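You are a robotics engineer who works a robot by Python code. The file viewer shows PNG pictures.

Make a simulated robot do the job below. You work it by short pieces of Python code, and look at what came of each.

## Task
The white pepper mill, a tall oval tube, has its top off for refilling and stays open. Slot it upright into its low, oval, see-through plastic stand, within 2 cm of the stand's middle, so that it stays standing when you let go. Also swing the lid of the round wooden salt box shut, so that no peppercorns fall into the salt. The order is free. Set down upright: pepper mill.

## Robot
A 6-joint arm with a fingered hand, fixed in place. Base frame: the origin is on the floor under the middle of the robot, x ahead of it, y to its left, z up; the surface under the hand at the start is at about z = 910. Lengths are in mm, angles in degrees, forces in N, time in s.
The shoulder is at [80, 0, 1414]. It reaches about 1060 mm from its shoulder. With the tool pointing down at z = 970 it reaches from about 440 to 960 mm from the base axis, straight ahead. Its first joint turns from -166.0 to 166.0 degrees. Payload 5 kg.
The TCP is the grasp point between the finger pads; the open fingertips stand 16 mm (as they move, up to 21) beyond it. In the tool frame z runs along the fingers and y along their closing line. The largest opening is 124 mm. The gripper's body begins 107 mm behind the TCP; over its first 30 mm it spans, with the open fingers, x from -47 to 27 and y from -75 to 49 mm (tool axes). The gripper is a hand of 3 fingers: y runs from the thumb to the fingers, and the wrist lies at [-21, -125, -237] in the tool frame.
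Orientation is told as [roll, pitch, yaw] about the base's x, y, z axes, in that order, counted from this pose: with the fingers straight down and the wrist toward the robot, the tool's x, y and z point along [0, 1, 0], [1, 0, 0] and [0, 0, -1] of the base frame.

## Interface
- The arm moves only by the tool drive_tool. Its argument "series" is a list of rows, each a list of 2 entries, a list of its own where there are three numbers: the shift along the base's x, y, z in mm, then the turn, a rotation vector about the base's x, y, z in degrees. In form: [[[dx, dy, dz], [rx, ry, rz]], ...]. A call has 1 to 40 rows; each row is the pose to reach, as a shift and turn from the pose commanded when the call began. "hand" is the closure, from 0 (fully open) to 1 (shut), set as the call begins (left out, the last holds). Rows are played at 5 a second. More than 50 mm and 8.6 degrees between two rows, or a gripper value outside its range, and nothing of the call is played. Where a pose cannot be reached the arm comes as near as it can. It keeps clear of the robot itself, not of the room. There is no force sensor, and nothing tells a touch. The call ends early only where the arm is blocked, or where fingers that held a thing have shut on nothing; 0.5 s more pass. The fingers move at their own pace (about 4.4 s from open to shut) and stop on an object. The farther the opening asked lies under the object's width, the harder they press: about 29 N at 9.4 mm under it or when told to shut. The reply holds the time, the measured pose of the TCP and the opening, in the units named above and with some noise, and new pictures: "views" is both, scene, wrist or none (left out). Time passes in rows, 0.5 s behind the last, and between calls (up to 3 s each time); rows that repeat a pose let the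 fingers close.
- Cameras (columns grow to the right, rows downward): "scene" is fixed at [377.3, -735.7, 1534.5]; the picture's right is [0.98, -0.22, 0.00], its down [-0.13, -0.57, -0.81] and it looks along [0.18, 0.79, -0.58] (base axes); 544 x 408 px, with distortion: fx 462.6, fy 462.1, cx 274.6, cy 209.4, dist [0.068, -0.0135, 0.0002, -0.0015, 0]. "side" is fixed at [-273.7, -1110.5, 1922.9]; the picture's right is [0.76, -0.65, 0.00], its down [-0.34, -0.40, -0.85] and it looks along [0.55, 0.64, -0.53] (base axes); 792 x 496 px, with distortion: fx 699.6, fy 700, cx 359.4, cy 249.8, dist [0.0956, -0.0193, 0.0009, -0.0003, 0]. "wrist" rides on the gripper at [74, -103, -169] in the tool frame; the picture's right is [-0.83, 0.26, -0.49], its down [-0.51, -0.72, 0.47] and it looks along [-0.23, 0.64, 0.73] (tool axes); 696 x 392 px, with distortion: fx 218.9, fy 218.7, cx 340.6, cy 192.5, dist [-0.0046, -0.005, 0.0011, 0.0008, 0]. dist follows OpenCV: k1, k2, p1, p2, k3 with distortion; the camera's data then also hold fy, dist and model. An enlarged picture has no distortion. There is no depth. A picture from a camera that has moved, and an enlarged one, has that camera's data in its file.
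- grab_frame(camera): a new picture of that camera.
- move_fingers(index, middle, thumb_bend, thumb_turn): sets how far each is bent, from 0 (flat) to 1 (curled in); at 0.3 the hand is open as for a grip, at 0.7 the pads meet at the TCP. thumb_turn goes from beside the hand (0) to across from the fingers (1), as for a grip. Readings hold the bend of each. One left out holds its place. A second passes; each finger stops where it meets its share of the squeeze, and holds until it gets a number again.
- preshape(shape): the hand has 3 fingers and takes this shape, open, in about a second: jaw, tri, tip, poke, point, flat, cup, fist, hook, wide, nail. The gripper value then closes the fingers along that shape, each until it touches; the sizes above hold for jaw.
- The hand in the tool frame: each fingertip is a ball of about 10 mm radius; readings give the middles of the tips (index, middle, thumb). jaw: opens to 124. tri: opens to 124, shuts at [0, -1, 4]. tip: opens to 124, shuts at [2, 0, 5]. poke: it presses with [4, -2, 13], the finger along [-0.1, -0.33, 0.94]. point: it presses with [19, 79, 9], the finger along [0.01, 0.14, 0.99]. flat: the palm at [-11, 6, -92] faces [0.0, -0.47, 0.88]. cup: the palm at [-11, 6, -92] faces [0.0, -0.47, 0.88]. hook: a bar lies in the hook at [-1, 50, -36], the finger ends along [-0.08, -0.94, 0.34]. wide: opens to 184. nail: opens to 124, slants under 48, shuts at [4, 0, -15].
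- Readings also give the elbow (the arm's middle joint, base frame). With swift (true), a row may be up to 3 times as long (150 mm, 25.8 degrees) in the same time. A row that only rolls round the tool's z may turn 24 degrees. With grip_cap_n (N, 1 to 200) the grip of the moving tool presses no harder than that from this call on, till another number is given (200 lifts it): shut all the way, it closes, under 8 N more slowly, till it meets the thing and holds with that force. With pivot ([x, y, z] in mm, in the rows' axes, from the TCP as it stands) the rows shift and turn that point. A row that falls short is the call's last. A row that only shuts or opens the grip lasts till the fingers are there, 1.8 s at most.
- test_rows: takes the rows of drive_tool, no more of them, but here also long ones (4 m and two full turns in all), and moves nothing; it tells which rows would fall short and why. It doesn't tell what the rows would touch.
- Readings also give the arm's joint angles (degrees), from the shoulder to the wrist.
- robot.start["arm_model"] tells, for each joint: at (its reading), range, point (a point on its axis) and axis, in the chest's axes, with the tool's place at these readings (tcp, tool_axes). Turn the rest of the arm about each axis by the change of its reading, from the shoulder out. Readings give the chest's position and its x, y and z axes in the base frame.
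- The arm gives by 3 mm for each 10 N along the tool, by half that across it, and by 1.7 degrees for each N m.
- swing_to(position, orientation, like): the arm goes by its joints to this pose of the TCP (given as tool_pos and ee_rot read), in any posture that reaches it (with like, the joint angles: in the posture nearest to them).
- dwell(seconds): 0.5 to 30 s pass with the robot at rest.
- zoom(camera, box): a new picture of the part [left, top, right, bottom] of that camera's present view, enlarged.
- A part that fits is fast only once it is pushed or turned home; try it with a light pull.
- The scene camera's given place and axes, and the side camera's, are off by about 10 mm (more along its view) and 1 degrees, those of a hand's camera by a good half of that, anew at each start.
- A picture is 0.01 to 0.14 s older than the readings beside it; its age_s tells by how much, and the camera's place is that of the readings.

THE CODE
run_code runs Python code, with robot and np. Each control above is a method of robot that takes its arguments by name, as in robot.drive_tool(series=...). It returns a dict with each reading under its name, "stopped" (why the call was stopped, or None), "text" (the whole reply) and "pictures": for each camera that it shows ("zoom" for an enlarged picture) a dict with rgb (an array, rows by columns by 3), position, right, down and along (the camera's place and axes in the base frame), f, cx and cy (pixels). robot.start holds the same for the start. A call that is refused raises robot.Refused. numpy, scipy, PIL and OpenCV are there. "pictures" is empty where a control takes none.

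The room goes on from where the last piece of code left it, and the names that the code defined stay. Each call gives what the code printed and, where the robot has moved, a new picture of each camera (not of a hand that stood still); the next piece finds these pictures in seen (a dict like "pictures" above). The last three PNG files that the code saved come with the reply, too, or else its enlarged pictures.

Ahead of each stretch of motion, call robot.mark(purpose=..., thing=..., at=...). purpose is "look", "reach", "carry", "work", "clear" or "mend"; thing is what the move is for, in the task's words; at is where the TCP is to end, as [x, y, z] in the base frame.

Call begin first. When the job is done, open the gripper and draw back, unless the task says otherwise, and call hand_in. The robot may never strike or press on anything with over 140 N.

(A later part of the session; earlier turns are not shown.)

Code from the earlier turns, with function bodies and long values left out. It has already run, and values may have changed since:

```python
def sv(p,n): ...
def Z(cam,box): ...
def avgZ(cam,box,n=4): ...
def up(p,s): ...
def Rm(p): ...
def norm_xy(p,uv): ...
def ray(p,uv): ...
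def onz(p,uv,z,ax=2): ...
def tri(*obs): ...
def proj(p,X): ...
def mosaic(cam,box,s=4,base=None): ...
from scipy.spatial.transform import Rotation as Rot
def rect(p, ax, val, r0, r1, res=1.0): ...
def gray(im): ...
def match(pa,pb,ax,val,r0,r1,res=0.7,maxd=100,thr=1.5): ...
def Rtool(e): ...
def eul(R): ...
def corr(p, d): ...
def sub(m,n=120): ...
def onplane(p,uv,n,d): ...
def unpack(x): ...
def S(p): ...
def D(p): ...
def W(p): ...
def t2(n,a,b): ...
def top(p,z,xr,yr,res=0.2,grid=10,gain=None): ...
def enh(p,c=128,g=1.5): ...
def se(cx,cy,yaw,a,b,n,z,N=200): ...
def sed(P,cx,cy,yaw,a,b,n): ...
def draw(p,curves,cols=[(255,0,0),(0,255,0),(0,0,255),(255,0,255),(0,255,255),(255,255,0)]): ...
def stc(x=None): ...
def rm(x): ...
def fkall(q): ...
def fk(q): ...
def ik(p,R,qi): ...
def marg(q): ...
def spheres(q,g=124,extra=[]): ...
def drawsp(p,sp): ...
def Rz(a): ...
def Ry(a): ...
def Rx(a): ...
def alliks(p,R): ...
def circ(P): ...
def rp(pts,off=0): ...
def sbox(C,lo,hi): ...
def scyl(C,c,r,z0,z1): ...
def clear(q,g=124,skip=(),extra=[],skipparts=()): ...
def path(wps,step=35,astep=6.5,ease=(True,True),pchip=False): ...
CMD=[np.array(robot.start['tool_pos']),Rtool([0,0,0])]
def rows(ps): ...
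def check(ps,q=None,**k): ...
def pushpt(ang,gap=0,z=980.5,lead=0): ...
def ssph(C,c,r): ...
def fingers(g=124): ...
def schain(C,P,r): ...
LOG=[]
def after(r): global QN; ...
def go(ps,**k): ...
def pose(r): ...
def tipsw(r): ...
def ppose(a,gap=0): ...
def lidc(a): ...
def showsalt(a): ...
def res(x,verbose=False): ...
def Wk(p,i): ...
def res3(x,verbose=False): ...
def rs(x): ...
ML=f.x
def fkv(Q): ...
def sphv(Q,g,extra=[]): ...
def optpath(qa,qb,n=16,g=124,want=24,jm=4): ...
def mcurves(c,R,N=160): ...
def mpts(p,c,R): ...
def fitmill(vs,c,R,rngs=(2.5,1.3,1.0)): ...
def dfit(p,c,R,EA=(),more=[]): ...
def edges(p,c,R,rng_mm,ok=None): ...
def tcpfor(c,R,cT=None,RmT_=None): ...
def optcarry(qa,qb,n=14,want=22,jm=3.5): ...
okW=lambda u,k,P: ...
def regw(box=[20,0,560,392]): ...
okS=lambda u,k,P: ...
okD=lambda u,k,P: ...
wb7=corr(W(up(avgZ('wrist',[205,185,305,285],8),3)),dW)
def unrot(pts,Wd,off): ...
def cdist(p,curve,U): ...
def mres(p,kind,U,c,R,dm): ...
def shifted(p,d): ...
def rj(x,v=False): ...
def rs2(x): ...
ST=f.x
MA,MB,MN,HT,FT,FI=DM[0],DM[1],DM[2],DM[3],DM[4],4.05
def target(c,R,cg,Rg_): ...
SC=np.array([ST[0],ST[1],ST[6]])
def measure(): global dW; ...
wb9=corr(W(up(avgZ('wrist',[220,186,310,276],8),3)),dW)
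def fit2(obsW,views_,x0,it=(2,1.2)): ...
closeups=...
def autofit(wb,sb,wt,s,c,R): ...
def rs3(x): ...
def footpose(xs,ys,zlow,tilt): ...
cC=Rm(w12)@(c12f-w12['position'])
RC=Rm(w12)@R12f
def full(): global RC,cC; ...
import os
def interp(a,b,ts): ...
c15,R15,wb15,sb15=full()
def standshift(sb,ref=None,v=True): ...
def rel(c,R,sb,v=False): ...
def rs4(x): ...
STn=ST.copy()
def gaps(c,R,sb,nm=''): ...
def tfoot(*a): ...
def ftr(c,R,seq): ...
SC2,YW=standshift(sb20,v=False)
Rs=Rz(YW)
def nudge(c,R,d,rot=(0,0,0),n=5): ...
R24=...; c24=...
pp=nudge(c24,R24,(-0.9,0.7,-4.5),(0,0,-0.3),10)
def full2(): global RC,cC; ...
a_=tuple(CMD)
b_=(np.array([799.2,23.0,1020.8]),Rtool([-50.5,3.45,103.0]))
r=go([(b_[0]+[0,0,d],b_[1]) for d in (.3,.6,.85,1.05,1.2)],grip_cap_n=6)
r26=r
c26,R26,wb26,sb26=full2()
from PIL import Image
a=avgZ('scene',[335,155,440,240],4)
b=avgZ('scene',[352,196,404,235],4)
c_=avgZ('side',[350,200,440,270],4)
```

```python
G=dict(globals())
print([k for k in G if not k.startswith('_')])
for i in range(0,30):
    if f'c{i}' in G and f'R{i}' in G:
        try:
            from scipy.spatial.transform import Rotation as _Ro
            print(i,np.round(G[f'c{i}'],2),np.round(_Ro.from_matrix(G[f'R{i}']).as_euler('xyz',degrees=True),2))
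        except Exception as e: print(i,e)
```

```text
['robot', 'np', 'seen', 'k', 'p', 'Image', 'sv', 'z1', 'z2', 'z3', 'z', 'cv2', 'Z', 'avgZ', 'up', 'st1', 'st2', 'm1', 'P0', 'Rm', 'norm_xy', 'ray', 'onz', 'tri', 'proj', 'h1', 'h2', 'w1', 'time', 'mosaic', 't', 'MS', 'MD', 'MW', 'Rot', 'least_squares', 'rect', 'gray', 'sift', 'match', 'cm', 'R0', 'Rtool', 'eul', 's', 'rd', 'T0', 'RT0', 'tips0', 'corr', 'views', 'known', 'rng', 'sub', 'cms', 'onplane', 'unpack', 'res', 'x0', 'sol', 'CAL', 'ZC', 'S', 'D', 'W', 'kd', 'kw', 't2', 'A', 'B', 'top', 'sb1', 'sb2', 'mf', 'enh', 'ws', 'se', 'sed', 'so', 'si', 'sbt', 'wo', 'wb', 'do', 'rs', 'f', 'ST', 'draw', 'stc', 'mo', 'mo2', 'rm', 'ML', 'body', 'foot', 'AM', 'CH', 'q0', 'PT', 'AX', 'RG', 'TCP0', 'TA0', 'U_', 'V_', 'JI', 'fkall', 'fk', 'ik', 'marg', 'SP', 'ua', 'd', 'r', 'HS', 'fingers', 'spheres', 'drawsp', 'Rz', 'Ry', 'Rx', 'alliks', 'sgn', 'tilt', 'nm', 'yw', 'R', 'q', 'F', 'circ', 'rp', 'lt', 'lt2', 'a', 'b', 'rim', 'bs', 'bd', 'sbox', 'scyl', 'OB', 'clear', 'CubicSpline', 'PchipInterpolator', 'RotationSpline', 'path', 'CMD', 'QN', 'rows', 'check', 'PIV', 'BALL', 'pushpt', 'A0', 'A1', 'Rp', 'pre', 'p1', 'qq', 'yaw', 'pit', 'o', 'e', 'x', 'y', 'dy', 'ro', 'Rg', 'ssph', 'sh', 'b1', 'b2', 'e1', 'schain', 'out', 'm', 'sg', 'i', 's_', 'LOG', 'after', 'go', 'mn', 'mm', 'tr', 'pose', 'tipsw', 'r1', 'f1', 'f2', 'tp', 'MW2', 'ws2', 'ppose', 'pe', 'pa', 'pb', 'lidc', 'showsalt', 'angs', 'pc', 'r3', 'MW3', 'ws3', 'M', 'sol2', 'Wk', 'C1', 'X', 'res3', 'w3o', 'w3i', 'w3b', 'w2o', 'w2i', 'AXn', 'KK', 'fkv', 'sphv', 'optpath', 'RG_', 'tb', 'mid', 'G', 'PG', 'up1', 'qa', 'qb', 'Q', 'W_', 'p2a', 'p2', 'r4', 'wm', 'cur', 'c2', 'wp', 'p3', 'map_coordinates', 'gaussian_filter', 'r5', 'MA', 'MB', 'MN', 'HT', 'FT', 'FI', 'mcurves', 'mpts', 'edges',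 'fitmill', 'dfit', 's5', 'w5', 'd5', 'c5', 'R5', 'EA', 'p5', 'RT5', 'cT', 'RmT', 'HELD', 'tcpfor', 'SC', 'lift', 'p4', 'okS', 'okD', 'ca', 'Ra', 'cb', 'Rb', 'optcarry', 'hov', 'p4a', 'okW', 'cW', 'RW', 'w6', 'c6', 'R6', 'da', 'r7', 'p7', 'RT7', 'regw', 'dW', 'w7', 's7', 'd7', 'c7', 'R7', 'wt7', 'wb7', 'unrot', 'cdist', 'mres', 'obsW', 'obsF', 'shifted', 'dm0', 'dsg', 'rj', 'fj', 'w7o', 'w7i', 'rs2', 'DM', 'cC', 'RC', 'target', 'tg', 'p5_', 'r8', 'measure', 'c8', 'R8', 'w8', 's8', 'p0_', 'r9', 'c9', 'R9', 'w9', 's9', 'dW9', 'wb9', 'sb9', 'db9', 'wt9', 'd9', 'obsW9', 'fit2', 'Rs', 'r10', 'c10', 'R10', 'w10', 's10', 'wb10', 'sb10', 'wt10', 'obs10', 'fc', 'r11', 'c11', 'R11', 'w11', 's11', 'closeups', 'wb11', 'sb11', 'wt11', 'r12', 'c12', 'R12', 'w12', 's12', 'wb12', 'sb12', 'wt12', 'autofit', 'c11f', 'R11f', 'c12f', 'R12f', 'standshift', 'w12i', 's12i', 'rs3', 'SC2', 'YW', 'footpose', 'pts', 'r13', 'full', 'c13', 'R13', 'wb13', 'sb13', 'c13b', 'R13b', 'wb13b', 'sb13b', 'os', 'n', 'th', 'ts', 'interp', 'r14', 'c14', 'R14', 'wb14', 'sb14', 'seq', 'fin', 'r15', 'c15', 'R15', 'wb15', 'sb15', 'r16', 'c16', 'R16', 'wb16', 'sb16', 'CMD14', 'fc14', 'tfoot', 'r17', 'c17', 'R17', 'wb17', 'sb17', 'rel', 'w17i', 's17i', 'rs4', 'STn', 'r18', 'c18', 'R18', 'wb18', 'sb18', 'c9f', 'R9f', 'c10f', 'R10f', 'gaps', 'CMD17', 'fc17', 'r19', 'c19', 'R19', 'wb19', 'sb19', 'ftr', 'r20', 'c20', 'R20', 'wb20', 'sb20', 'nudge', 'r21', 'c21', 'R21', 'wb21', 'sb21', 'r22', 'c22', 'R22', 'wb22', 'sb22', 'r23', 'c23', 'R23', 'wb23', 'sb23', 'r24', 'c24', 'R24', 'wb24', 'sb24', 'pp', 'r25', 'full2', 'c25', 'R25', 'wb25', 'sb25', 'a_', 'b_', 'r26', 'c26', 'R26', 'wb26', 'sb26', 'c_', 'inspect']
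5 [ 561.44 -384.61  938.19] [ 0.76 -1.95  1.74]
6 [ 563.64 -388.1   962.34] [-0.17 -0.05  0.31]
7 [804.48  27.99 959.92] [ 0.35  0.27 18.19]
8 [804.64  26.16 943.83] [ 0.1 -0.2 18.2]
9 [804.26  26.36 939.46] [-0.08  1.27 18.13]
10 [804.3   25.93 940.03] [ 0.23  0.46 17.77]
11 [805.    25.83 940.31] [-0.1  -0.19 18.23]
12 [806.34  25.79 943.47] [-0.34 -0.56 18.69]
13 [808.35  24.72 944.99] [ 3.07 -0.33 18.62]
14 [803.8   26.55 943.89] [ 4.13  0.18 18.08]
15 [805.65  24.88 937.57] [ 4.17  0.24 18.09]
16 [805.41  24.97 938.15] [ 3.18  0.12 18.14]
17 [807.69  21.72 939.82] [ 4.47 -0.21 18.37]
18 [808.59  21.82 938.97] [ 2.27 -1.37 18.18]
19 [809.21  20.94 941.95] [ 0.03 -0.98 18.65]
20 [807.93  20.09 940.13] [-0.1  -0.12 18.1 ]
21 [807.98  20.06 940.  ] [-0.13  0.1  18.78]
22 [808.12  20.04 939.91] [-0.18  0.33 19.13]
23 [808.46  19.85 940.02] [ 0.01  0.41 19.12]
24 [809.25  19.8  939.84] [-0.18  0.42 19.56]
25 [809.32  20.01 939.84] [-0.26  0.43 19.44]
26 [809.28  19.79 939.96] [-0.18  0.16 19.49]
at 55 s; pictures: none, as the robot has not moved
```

```python
G=None
print('ST',ST); print('STn',STn); print('ML',ML); print(MA,MB,MN,HT,FT,FI); print(SC,SC2,YW)
for i in range(9,27):
    g=globals()
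    try:
        print(i,'stand',np.round(standshift(g[f'sb{i}']),2) if standshift(g[f'sb{i}']) is not None else None)
    except Exception as e: print(i,'err',e)
for i in (11,15,16,17,18,20,21,22,23,24,25,26):
    try:
        print(i, gaps(g[f'c{i}'],g[f'R{i}'],g[f'sb{i}']))
    except Exception as e: print(i,'err',e)
sv(wb26,'a.png'); sv(enh(sb26) if False else sb15,'b.png'); sv(wb7,'c.png')
```

```text
equested array has an inhomogeneous shape after 1 dimensions. The detected shape was (2,) + inhomogeneous part.
left [ 3.18 -0.65] 0.98
right [0.02 0.58] 1.0
front [0.04 0.11] 1.0
left [ 3.18 -0.65] 0.98
right [0.02 0.58] 1.0
front [0.04 0.11] 1.0
12 err setting an array element with a sequence. The requested array has an inhomogeneous shape after 1 dimensions. The detected shape was (2,) + inhomogeneous part.
left [ 3.34 -0.43] 0.98
right [0.27 0.39] 1.0
front [-0.09 -0.03] 0.99
left [ 3.34 -0.43] 0.98
right [0.27 0.39] 1.0
front [-0.09 -0.03] 0.99
13 err setting an array element with a sequence. The requested array has an inhomogeneous shape after 1 dimensions. The detected shape was (2,) + inhomogeneous part.
left [ 3.17 -0.59] 0.98
right [-0.02  0.52] 1.0
front [-0.07  0.02] 1.0
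left [ 3.17 -0.59] 0.98
right [-0.02  0.52] 1.0
front [-0.07  0.02] 1.0
14 err setting an array element with a sequence. The requested array has an inhomogeneous shape after 1 dimensions. The detected shape was (2,) + inhomogeneous part.
left [15.    2.53] 0.88
right [13.94 11.12] 1.0
front [13.85 10.92] 0.99
left [15.    2.53] 0.88
right [13.94 11.12] 1.0
front [13.85 10.92] 0.99
15 err setting an array element with a sequence. The requested array has an inhomogeneous shape after 1 dimensions. The detected shape was (2,) + inhomogeneous part.
left [14.13  2.46] 0.88
right [13.03 12.69] 1.0
front [11.72 12.79] 0.99
left [14.13  2.46] 0.88
right [13.03 12.69] 1.0
front [11.72 12.79] 0.99
16 err setting an array element with a sequence. The requested array has an inhomogeneous shape after 1 dimensions. The detected shape was (2,) + inhomogeneous part.
left [44.84 28.53] 0.84
right [49.74 28.83] 1.0
front [48.93 29.88] 0.99
left [44.84 28.53] 0.84
right [49.74 28.83] 1.0
front [48.93 29.88] 0.99
17 err setting an array element with a sequence. The requested array has an inhomogeneous shape after 1 dimensions. The detected shape was (2,) + inhomogeneous part.
left [57.89 33.69] 0.87
right [64.79 34.06] 1.0
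front [66.  34.1] 0.99
left [57.89 33.69] 0.87
right [64.79 34.06] 1.0
front [66.  34.1] 0.99
18 err setting an array element with a sequence. The requested array has an inhomogeneous shape after 1 dimensions. The detected shape was (2,) + inhomogeneous part.
left [59.79 33.31] 0.84
right [71.88 29.68] 0.99
front [73.   29.94] 0.98
left [59.79 33.31] 0.84
right [71.88 29.68] 0.99
front [73.   29.94] 0.98
19 err setting an array element with a sequence. The requested array has an inhomogeneous shape after 1 dimensions. The detected shape was (2,) + inhomogeneous part.
left [58.2  33.72] 0.85
right [71.88 30.6 ] 0.97
front [73.35 31.2 ] 0.97
left [58.2  33.72] 0.85
right [71.88 30.6 ] 0.97
front [73.35 31.2 ] 0.97
20 err setting an array element with a sequence. The requested array has an inhomogeneous shape after 1 dimensions. The detected shape was (2,) + inhomogeneous part.
left [57.17 36.39] 0.85
right [72.87 31.68] 0.99
front [71.2  34.08] 0.97
left [57.17 36.39] 0.85
right [72.87 31.68] 0.99
front [71.2  34.08] 0.97
21 err setting an array element with a sequence. The requested array has an inhomogeneous shape after 1 dimensions. The detected shape was (2,) + inhomogeneous part.
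left [57.24 36.41] 0.84
right [74.14 31.41] 0.99
front [71.71 33.86] 0.97
left [57.24 36.41] 0.84
right [74.14 31.41] 0.99
front [71.71 33.86] 0.97
22 err setting an array element with a sequence. The requested array has an inhomogeneous shape after 1 dimensions. The detected shape was (2,) + inhomogeneous part.
left [59.86 37.29] 0.86
right [76.18 32.23] 0.99
front [74.82 33.92] 0.97
left [59.86 37.29] 0.86
right [76.18 32.23] 0.99
front [74.82 33.92] 0.97
23 err setting an array element with a sequence. The requested array has an inhomogeneous shape after 1 dimensions. The detected shape was (2,) + inhomogeneous part.
left [61.07 36.33] 0.84
right [79.95 31.26] 0.99
front [64.93 39.98] 0.97
left [61.07 36.33] 0.84
right [79.95 31.26] 0.99
front [64.93 39.98] 0.97
24 err setting an array element with a sequence. The requested array has an inhomogeneous shape after 1 dimensions. The detected shape was (2,) + inhomogeneous part.
left [61.26 35.59] 0.85
right [79.8  30.61] 0.99
front [67.38 38.14] 0.97
left [61.26 35.59] 0.85
right [79.8  30.61] 0.99
front [67.38 38.14] 0.97
25 err setting an array element with a sequence. The requested array has an inhomogeneous shape after 1 dimensions. The detected shape was (2,) + inhomogeneous part.
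left [61.8  37.19] 0.84
right [80.12 31.25] 0.99
front [68.75 37.88] 0.97
left [61.8  37.19] 0.84
right [80.12 31.25] 0.99
front [68.75 37.88] 0.97
26 err setting an array element with a sequence. The requested array has an inhomogeneous shape after 1 dimensions. The detected shape was (2,) + inhomogeneous part.
 stand [805.15  26.15] 17.87 foot [-0.2  -0.27 -0.03] rot [-0.1  -0.19  0.35] ends z [ 0.03 -0.09]
  gap [1.8 2.  2.  1.8 1.5 1.5 1.4 1.4 1.4 1.5 1.4 1.2 1.  1.2 1.5 1.7]
  z   [ 0.   0.  -0.  -0.1 -0.1 -0.1 -0.1 -0.1 -0.1 -0.1 -0.  -0.   0.   0.1  0.1  0.1]
11 None
 stand [805.95  24.84] 17.23 foot [-0.33  0.84 -2.75] rot [4.17 0.24 0.86] ends z [-5.41 -0.09]
  gap [2.  2.  1.7 1.  0.5 0.5 0.7 0.9 1.3 1.7 2.  2.2 2.2 2.3 2.1 1.9]
  z   [-2.8 -1.5 -0.7 -0.3 -0.1 -0.2 -0.6 -1.3 -2.7 -4.  -4.8 -5.2 -5.4 -5.3 -4.9 -4.2]
15 None
 stand [805.82  24.73] 17.03 foot [-0.35  0.9  -2.18] rot [3.18 0.12 1.11] ends z [-4.21 -0.15]
  gap [2.  2.1 1.8 1.  0.4 0.3 0.5 0.8 1.3 1.7 2.1 2.3 2.2 2.3 2.  1.8]
  z   [-2.2 -1.2 -0.6 -0.3 -0.1 -0.2 -0.6 -1.1 -2.1 -3.2 -3.7 -4.1 -4.2 -4.1 -3.8 -3.3]
16 None
 stand [807.34  21.25] 18.31 foot [ 0.51  1.11 -0.49] rot [ 4.47 -0.21  0.06] ends z [-3.34  2.37]
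  gap [1.1 1.  0.6 0.3 0.3 0.8 1.5 1.9 2.2 2.4 2.7 2.8 2.5 2.2 1.6 1.3]
  z   [-0.4  1.   1.8  2.3  2.4  2.2  1.7  0.9 -0.6 -2.  -2.8 -3.2 -3.4 -3.2 -2.7 -1.9]
17 None
 stand [808.3   20.28] 18.49 foot [ 1.01  1.75 -1.36] rot [ 2.27 -1.37 -0.31] ends z [-2.81  0.08]
  gap [ 0.6  0.3 -0.2 -0.6 -0.5  0.3  1.6  2.4  2.6  2.9  3.3  3.5  3.1  2.4  1.6  1. ]
  z   [-0.9 -0.2  0.1  0.3  0.1 -0.2 -0.6 -1.1 -1.8 -2.5 -2.9 -3.  -2.8 -2.5 -2.1 -1.7]
18 None
 stand [808.69  20.43] 19.12 foot [-0.81 -0.09 -0.21] rot [-0.1  -0.12 -1.02] ends z [-0.15 -0.27]
  gap [2.4 2.2 2.  1.8 1.4 1.3 1.2 1.1 0.8 0.5 0.5 0.7 1.2 1.8 2.6 2.7]
  z   [-0.2 -0.2 -0.2 -0.2 -0.3 -0.3 -0.3 -0.3 -0.3 -0.2 -0.2 -0.2 -0.1 -0.1 -0.1 -0.1]
20 None
 stand [808.47  20.13] 19.22 foot [-0.5   0.07 -0.34] rot [-0.13  0.1  -0.45] ends z [-0.25 -0.42]
  gap [2.1 2.  1.9 1.6 1.2 1.2 1.2 1.2 1.1 1.  1.  1.2 1.3 1.8 2.2 2.3]
  z   [-0.4 -0.4 -0.4 -0.4 -0.4 -0.4 -0.4 -0.3 -0.3 -0.3 -0.2 -0.2 -0.3 -0.3 -0.3 -0.3]
21 None
 stand [808.52  20.14] 19.28 foot [-0.47  0.01 -0.43] rot [-0.18  0.33 -0.15] ends z [-0.32 -0.54]
  gap [2.1 2.1 2.  1.6 1.3 1.2 1.2 1.2 1.2 1.1 1.1 1.2 1.3 1.7 2.1 2.1]
  z   [-0.5 -0.6 -0.6 -0.6 -0.5 -0.5 -0.4 -0.4 -0.3 -0.3 -0.3 -0.3 -0.3 -0.4 -0.4 -0.5]
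22 None
 stand [808.7  20. ] 19.32 foot [-0.35 -0.06 -0.32] rot [ 0.01  0.41 -0.2 ] ends z [-0.33 -0.31]
  gap [2.  1.9 1.9 1.6 1.3 1.3 1.4 1.4 1.3 1.2 1.2 1.2 1.2 1.6 1.9 2. ]
  z   [-0.5 -0.4 -0.4 -0.4 -0.3 -0.2 -0.2 -0.2 -0.2 -0.2 -0.2 -0.3 -0.3 -0.4 -0.4 -0.5]
23 None
 stand [808.62  19.9 ] 18.76 foot [ 0.49 -0.32 -0.5 ] rot [-0.18  0.42  0.8 ] ends z [-0.38 -0.62]
  gap [1.1 1.4 1.6 1.6 1.6 1.8 1.9 2.  2.1 2.3 2.1 1.5 0.9 0.8 0.7 0.9]
  z   [-0.6 -0.7 -0.7 -0.7 -0.6 -0.5 -0.5 -0.4 -0.4 -0.3 -0.3 -0.3 -0.4 -0.5 -0.5 -0.6]
24 None
 stand [808.73  20.02] 18.86 foot [ 0.48 -0.25 -0.5 ] rot [-0.26  0.43  0.58] ends z [-0.33 -0.67]
  gap [1.2 1.4 1.5 1.5 1.5 1.8 2.  2.  2.1 2.2 2.1 1.5 1.  0.9 0.8 1. ]
  z   [-0.6 -0.7 -0.7 -0.7 -0.7 -0.6 -0.5 -0.4 -0.4 -0.3 -0.2 -0.3 -0.3 -0.4 -0.5 -0.6]
25 None
 stand [808.71  19.9 ] 19.01 foot [ 0.48 -0.32 -0.38] rot [-0.18  0.16  0.48] ends z [-0.27 -0.49]
  gap [1.2 1.3 1.5 1.5 1.6 1.9 2.  2.  2.1 2.2 2.  1.4 1.  0.8 0.9 1. ]
  z   [-0.4 -0.5 -0.5 -0.5 -0.5 -0.5 -0.4 -0.4 -0.3 -0.3 -0.2 -0.2 -0.3 -0.3 -0.3 -0.4]
26 None
at 55 s; pictures: b.png
```

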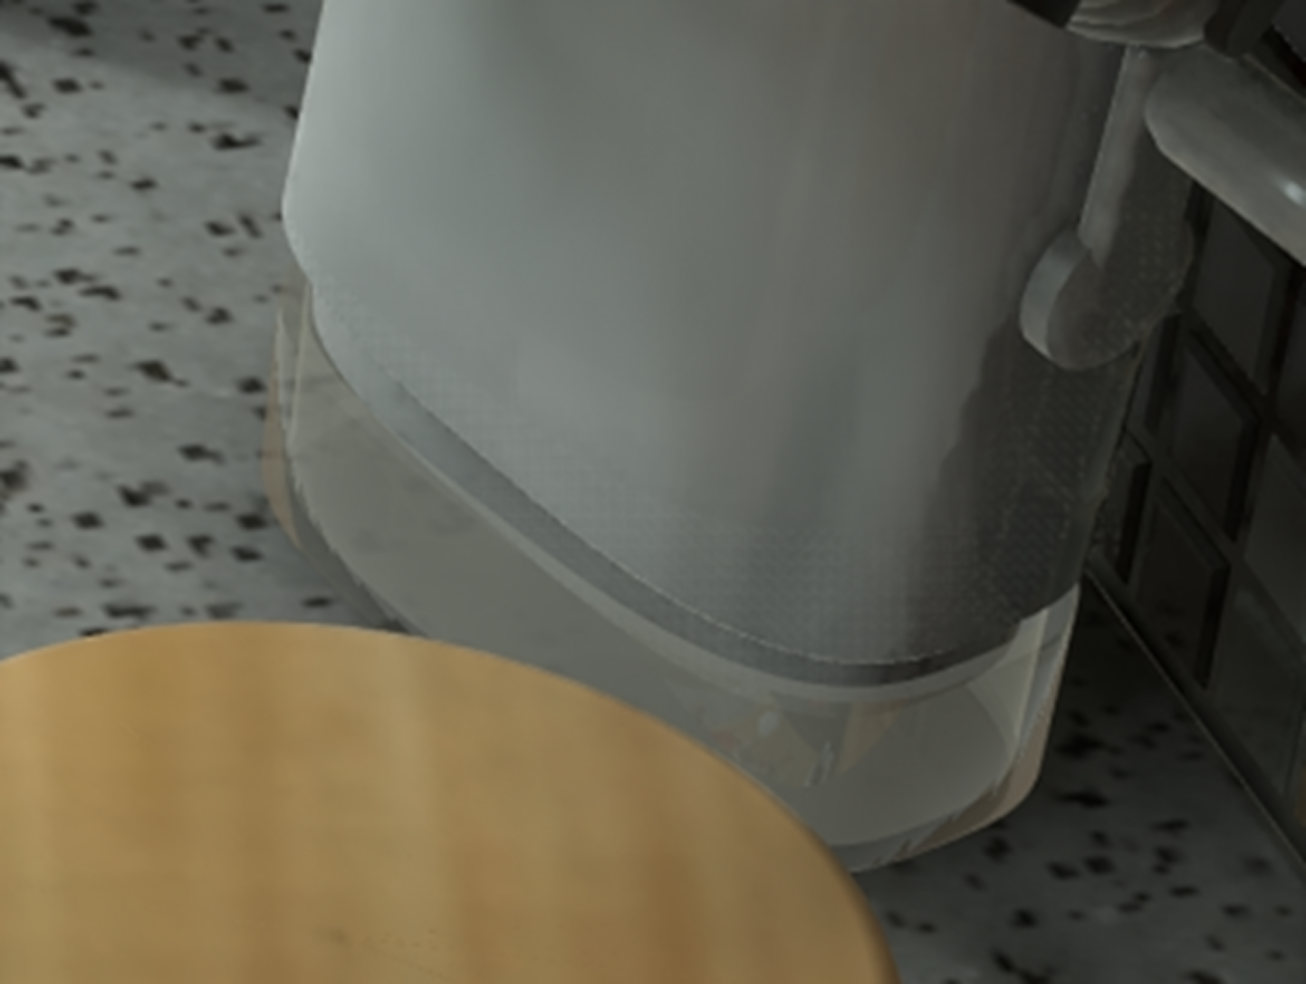

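```python
print('ST',np.round(ST,2)); print('STn',np.round(STn,2)); print('ML',np.round(ML,2)); print(MA,MB,MN,HT,FT,FI); print(SC,SC2,YW)
print(wb26['rgb'].shape, wb7['rgb'].shape, wb9['rgb'].shape)
Image.fromarray(np.clip(wb26['rgb'].astype(float)*1.6,0,255).astype('uint8')).save('a.png')
Image.fromarray(np.clip(wb7['rgb'].astype(float)*1.6,0,255).astype('uint8')).save('b.png')
Image.fromarray(np.clip(wb15['rgb'].astype(float)*1.6,0,255).astype('uint8')).save('c.png')
```

```text
ST [804.72  26.11  18.12  23.49  40.31   2.82 930.43   2.26   1.79]
STn [807.39  21.06  19.07  23.49  40.31   2.82 930.43   2.26   1.79]
ML [ 559.09 -381.17    0.71   23.09   40.8     2.92 1037.58]
23.700730920127544 40.76909314449979 2.8297599407407157 99.39438398609806 9.908357431109062 4.05
[804.72  26.11 930.43] [808.69  20.43 930.43] 19.124783634842295
(1170, 2088, 3) (1170, 2088, 3) (1170, 2088, 3)
at 55 s; pictures: none, as the robot has not moved
```

```python
import os
print(os.getcwd(), [(f,os.path.getsize(f)) for f in os.listdir('.') if f.endswith('.png')])
def svs(p,name,gain=1.6,box=None,size=(1300,730)):
    im=Image.fromarray(np.clip(p['rgb'].astype(float)*gain,0,255).astype('uint8'))
    if box: im=im.crop(box)
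    im.thumbnail(size); im.save(name)
svs(wb26,'a.png'); svs(wb7,'b.png'); svs(wb15,'c.png')
```

```text
/workdir/runs/start0 [('a.png', 1420278), ('c.png', 1423830), ('b.png', 1581722)]
at 55 s; pictures: a.png, b.png, c.png
```

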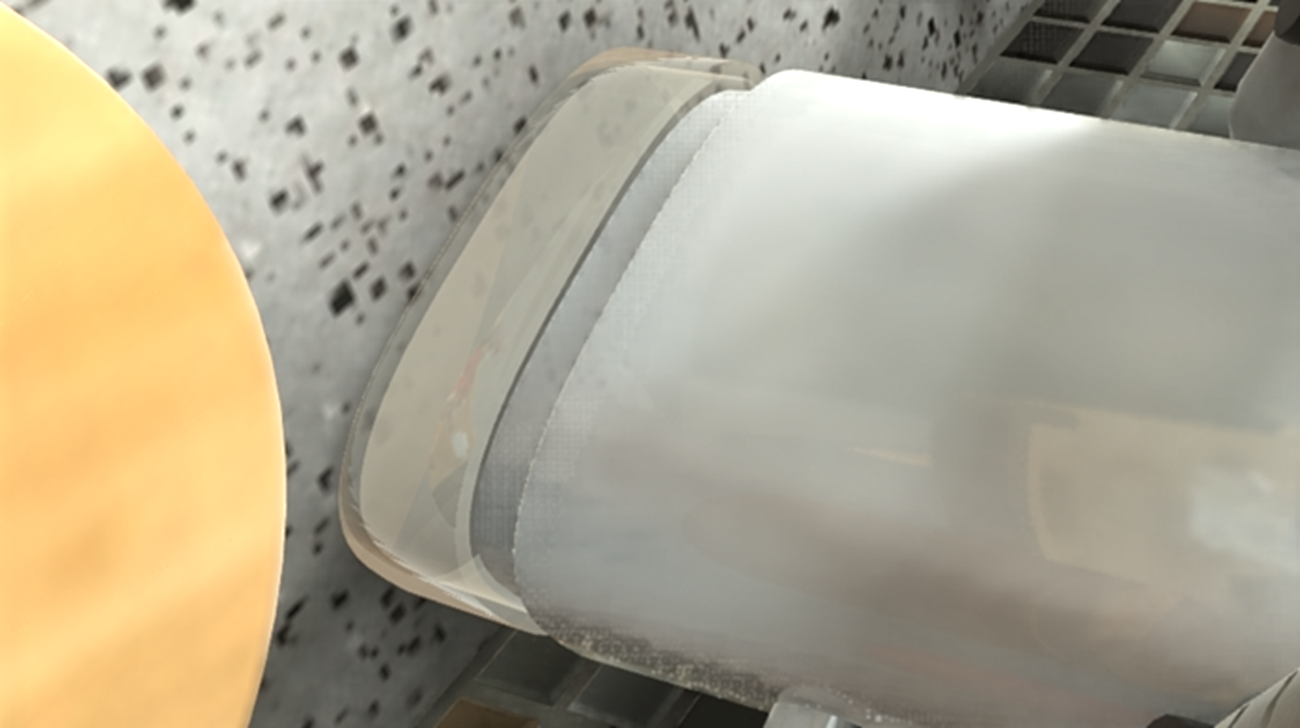

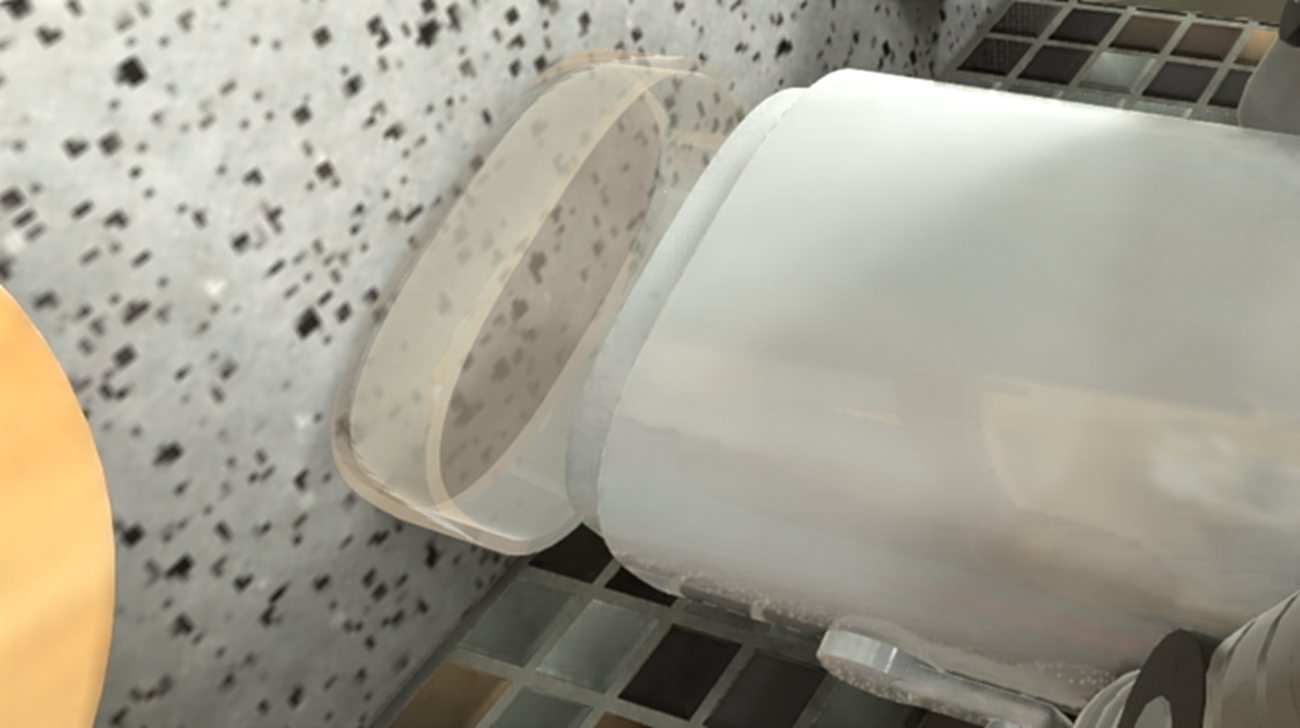

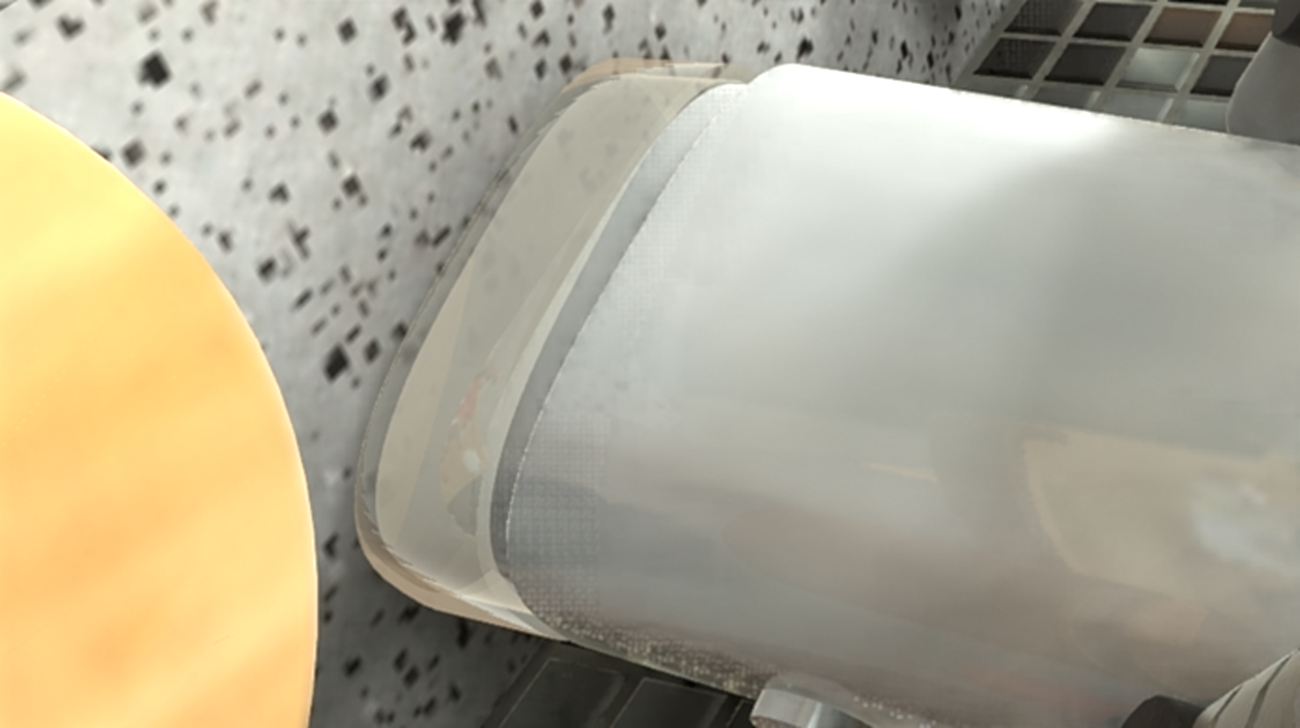

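```python
print(type(LOG),len(LOG))
e=LOG[-1]
print(type(e), (list(e.keys()) if isinstance(e,dict) else [type(x) for x in e]))
g=globals()
for i in range(7,27):
    r=g.get(f'r{i}')
    if r is None: continue
    print(i, {k:(np.round(v,2).tolist() if not isinstance(v,(str,dict,type(None))) else v) for k,v in r.items() if k in('tool_pos','ee_rot','finger_gap','stopped','clock','time')})
print(r26['text'])
```

```text
<class 'list'> 31
<class 'dict'> ['stopped', 'text', 'clock', 'tool_pos', 'ee_rot', 'finger_gap', 'shape', 'bend', 'fingertips', 'joint angles', 'elbow', "joints allow a turn about the tool's z of", 'chest position', 'chest axes', 'pictures']
7 {'stopped': None, 'clock': 27.6, 'tool_pos': [796.4, 30.8, 1043.6], 'ee_rot': [-49.1, 3.4, 101.3], 'finger_gap': 73.3}
8 {'stopped': None, 'clock': 29.0, 'tool_pos': [793.9, 28.7, 1027.7], 'ee_rot': [-49.5, 3.5, 101.3], 'finger_gap': 73.3}
9 {'stopped': None, 'clock': 30.5, 'tool_pos': [794.0, 29.1, 1022.2], 'ee_rot': [-50.1, 3.5, 101.2], 'finger_gap': 73.4}
10 {'stopped': None, 'clock': 31.6, 'tool_pos': [795.2, 28.6, 1022.5], 'ee_rot': [-49.5, 3.8, 101.3], 'finger_gap': 72.7}
11 {'stopped': None, 'clock': 32.3, 'tool_pos': [795.2, 29.3, 1024.8], 'ee_rot': [-49.9, 4.1, 101.8], 'finger_gap': 72.4}
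12 {'stopped': None, 'clock': 32.8, 'tool_pos': [796.9, 28.5, 1027.2], 'ee_rot': [-49.9, 4.0, 101.8], 'finger_gap': 72.3}
13 {'stopped': None, 'clock': 34.2, 'tool_pos': [798.0, 23.4, 1028.5], 'ee_rot': [-49.7, 0.5, 102.5], 'finger_gap': 72.0}
14 {'stopped': None, 'clock': 35.6, 'tool_pos': [795.7, 22.4, 1026.3], 'ee_rot': [-49.3, -0.3, 101.9], 'finger_gap': 72.0}
15 {'stopped': None, 'clock': 37.3, 'tool_pos': [797.2, 21.1, 1020.1], 'ee_rot': [-49.4, -0.1, 102.0], 'finger_gap': 72.0}
16 {'stopped': None, 'clock': 38.7, 'tool_pos': [796.6, 22.2, 1020.9], 'ee_rot': [-50.1, 1.1, 101.9], 'finger_gap': 72.0}
17 {'stopped': None, 'clock': 40.2, 'tool_pos': [799.6, 17.6, 1023.9], 'ee_rot': [-49.7, -0.9, 101.9], 'finger_gap': 72.0}
18 {'stopped': None, 'clock': 41.9, 'tool_pos': [797.1, 21.4, 1021.9], 'ee_rot': [-49.8, 1.8, 101.8], 'finger_gap': 72.2}
19 {'stopped': None, 'clock': 44.4, 'tool_pos': [797.6, 22.8, 1024.9], 'ee_rot': [-49.7, 3.6, 102.1], 'finger_gap': 72.2}
20 {'stopped': None, 'clock': 46.0, 'tool_pos': [797.6, 23.5, 1023.2], 'ee_rot': [-49.7, 3.6, 102.1], 'finger_gap': 72.2}
21 {'stopped': None, 'clock': 47.2, 'tool_pos': [796.8, 22.4, 1022.8], 'ee_rot': [-49.8, 3.6, 102.9], 'finger_gap': 72.2}
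22 {'stopped': None, 'clock': 48.3, 'tool_pos': [796.7, 22.2, 1022.8], 'ee_rot': [-49.8, 3.6, 103.0], 'finger_gap': 72.2}
23 {'stopped': None, 'clock': 49.4, 'tool_pos': [799.1, 22.8, 1022.2], 'ee_rot': [-50.3, 3.5, 103.0], 'finger_gap': 71.9}
24 {'stopped': None, 'clock': 50.9, 'tool_pos': [799.6, 21.3, 1022.6], 'ee_rot': [-51.0, 3.5, 102.9], 'finger_gap': 72.0}
25 {'stopped': None, 'clock': 52.6, 'tool_pos': [798.8, 22.0, 1020.7], 'ee_rot': [-51.3, 3.2, 102.9], 'finger_gap': 70.7}
26 {'stopped': None, 'clock': 55.3, 'tool_pos': [798.4, 22.9, 1021.7], 'ee_rot': [-50.7, 3.4, 103.0], 'finger_gap': 75.3}
clock: 55.3
tool_pos: [798.4, 22.9, 1021.7]
ee_rot: [-50.7, 3.4, 103.0]
finger_gap: 75.3
shape: jaw
bend: [0.49, 0.49, 0.43, 1.0]
fingertips: [[7.9, 41.9, 5.0], [-14.8, 42.4, 5.0], [-2.8, -52.9, 4.9]]
joint angles: [12.4, 30.2, 0.0, 85.1, 51.5, -87.1, -123.8]
elbow: [316.0, -55.2, 1075.9]
joints allow a turn about the tool's z of: [90.0, -60.0]
chest position: [-0.4, -0.0, 1413.5]
chest axes: [[1.0, -0.0002, 0.0001], [0.0002, 1.0, 0.0], [-0.0001, 0.0, 1.0]]
at 55 s; pictures: none, as the robot has not moved
```

```python
robot.mark(purpose='clear', thing='pepper mill', at=[799.2,23.0,1022.0])
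r27=robot.move_fingers(index=0.445, middle=0.445, thumb_bend=0.385)
LOG.append(r27); print(r27['text'])
c27,R27,wb27,sb27=full2()
print(np.round(c27,2),np.round(Rot.from_matrix(R27).as_euler('xyz',degrees=True),2))
gaps(c27,R27,sb27)
svs(wb27,'a.png'); svs(sb27,'b.png',gain=1.4); 
sv(avgZ('scene',[335,155,440,240],3),'c.png')
```

```text
clock: 56.4
tool_pos: [799.8, 22.9, 1020.7]
ee_rot: [-50.7, 3.6, 103.0]
finger_gap: 96.1
shape: fingers
bend: [0.44, 0.44, 0.38, 1.0]
fingertips: [[8.3, 50.1, 5.0], [-14.2, 49.9, 5.3], [-4.7, -60.3, 3.4]]
joint angles: [12.3, 30.2, 0.0, 84.9, 51.3, -86.9, -124.0]
elbow: [319.9, -51.2, 1074.3]
chest position: [-0.2, -0.0, 1413.5]
chest axes: [[1.0, -0.0002, 0.0], [0.0002, 1.0, 0.0], [0.0, 0.0, 1.0]]
1036 1016 shift [ 0.47 -0.9   0.  ] range [651.11 -81.01 909.84] [847.44 293.03 909.84]
547 528 shift [ 0.51 -1.68  0.  ] range [653.76 -74.45 909.84] [847.38 297.58 909.84]
17 17 shift [ 0.    0.36 -0.  ] range [850.57 -97.59 912.12] [850.57 -31.92 992.94]
64 49 shift [ 0.   -0.38 -0.38] range [850.57 -82.11 912.18] [ 850.57  392.93 1166.51]
wrist corr [ 0.17  0.16 -1.13  0.13  0.08  0.06] 0.10708923496179068
rigid: [ 5.83 -5.89  8.57] [-0.31  0.16 19.46]
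crank [14  8] 0.95
rim [-15 -15] 0.45
[('body', 36, 0.04), ('foot', 29, 0.1), ('sil', 20, 0.08), ('body', 38, 0.05), ('foot', 33, 0.07), ('sil', 8, 0.04), ('sil', 18, 0.05), ('top', 2, 0.06), ('in', 36, 0.12), ('top', 33, 0.03)]
pose [809.49  20.3  939.96  -0.12   0.33  19.88] foot-SC [ 4.72 -5.85 -0.38]
[('body', 36, 0.04), ('foot', 30, 0.08), ('sil', 20, 0.07), ('body', 37, 0.07), ('foot', 33, 0.07), ('sil', 8, 0.05), ('sil', 18, 0.06), ('top', 2, 0.07), ('in', 36, 0.11), ('top', 33, 0.03)]
pose [809.5   20.29 939.97  -0.1    0.31  19.94] foot-SC [ 4.73 -5.85 -0.38]
left [61.14 35.04] 0.84
right [80.23 30.19] 0.99
front [66.37 38.09] 0.97
 stand [808.74  20.07] 18.81 foot [ 0.73 -0.06 -0.38] rot [-0.1   0.31  1.13] ends z [-0.31 -0.44]
  gap [0.9 1.2 1.3 1.3 1.3 1.7 1.9 2.1 2.4 2.7 2.6 1.8 1.2 0.8 0.5 0.6]
  z   [-0.5 -0.5 -0.5 -0.5 -0.4 -0.4 -0.3 -0.3 -0.3 -0.2 -0.2 -0.3 -0.3 -0.4 -0.4 -0.4]
[809.5   20.29 939.97] [-0.1   0.31 19.94]
 stand [808.74  20.07] 18.81 foot [ 0.73 -0.06 -0.38] rot [-0.1   0.31  1.13] ends z [-0.31 -0.44]
  gap [0.9 1.2 1.3 1.3 1.3 1.7 1.9 2.1 2.4 2.7 2.6 1.8 1.2 0.8 0.5 0.6]
  z   [-0.5 -0.5 -0.5 -0.5 -0.4 -0.4 -0.3 -0.3 -0.3 -0.2 -0.2 -0.3 -0.3 -0.4 -0.4 -0.4]
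at 56 s; pictures: scene, wrist, side, a.png, b.png, c.png
```

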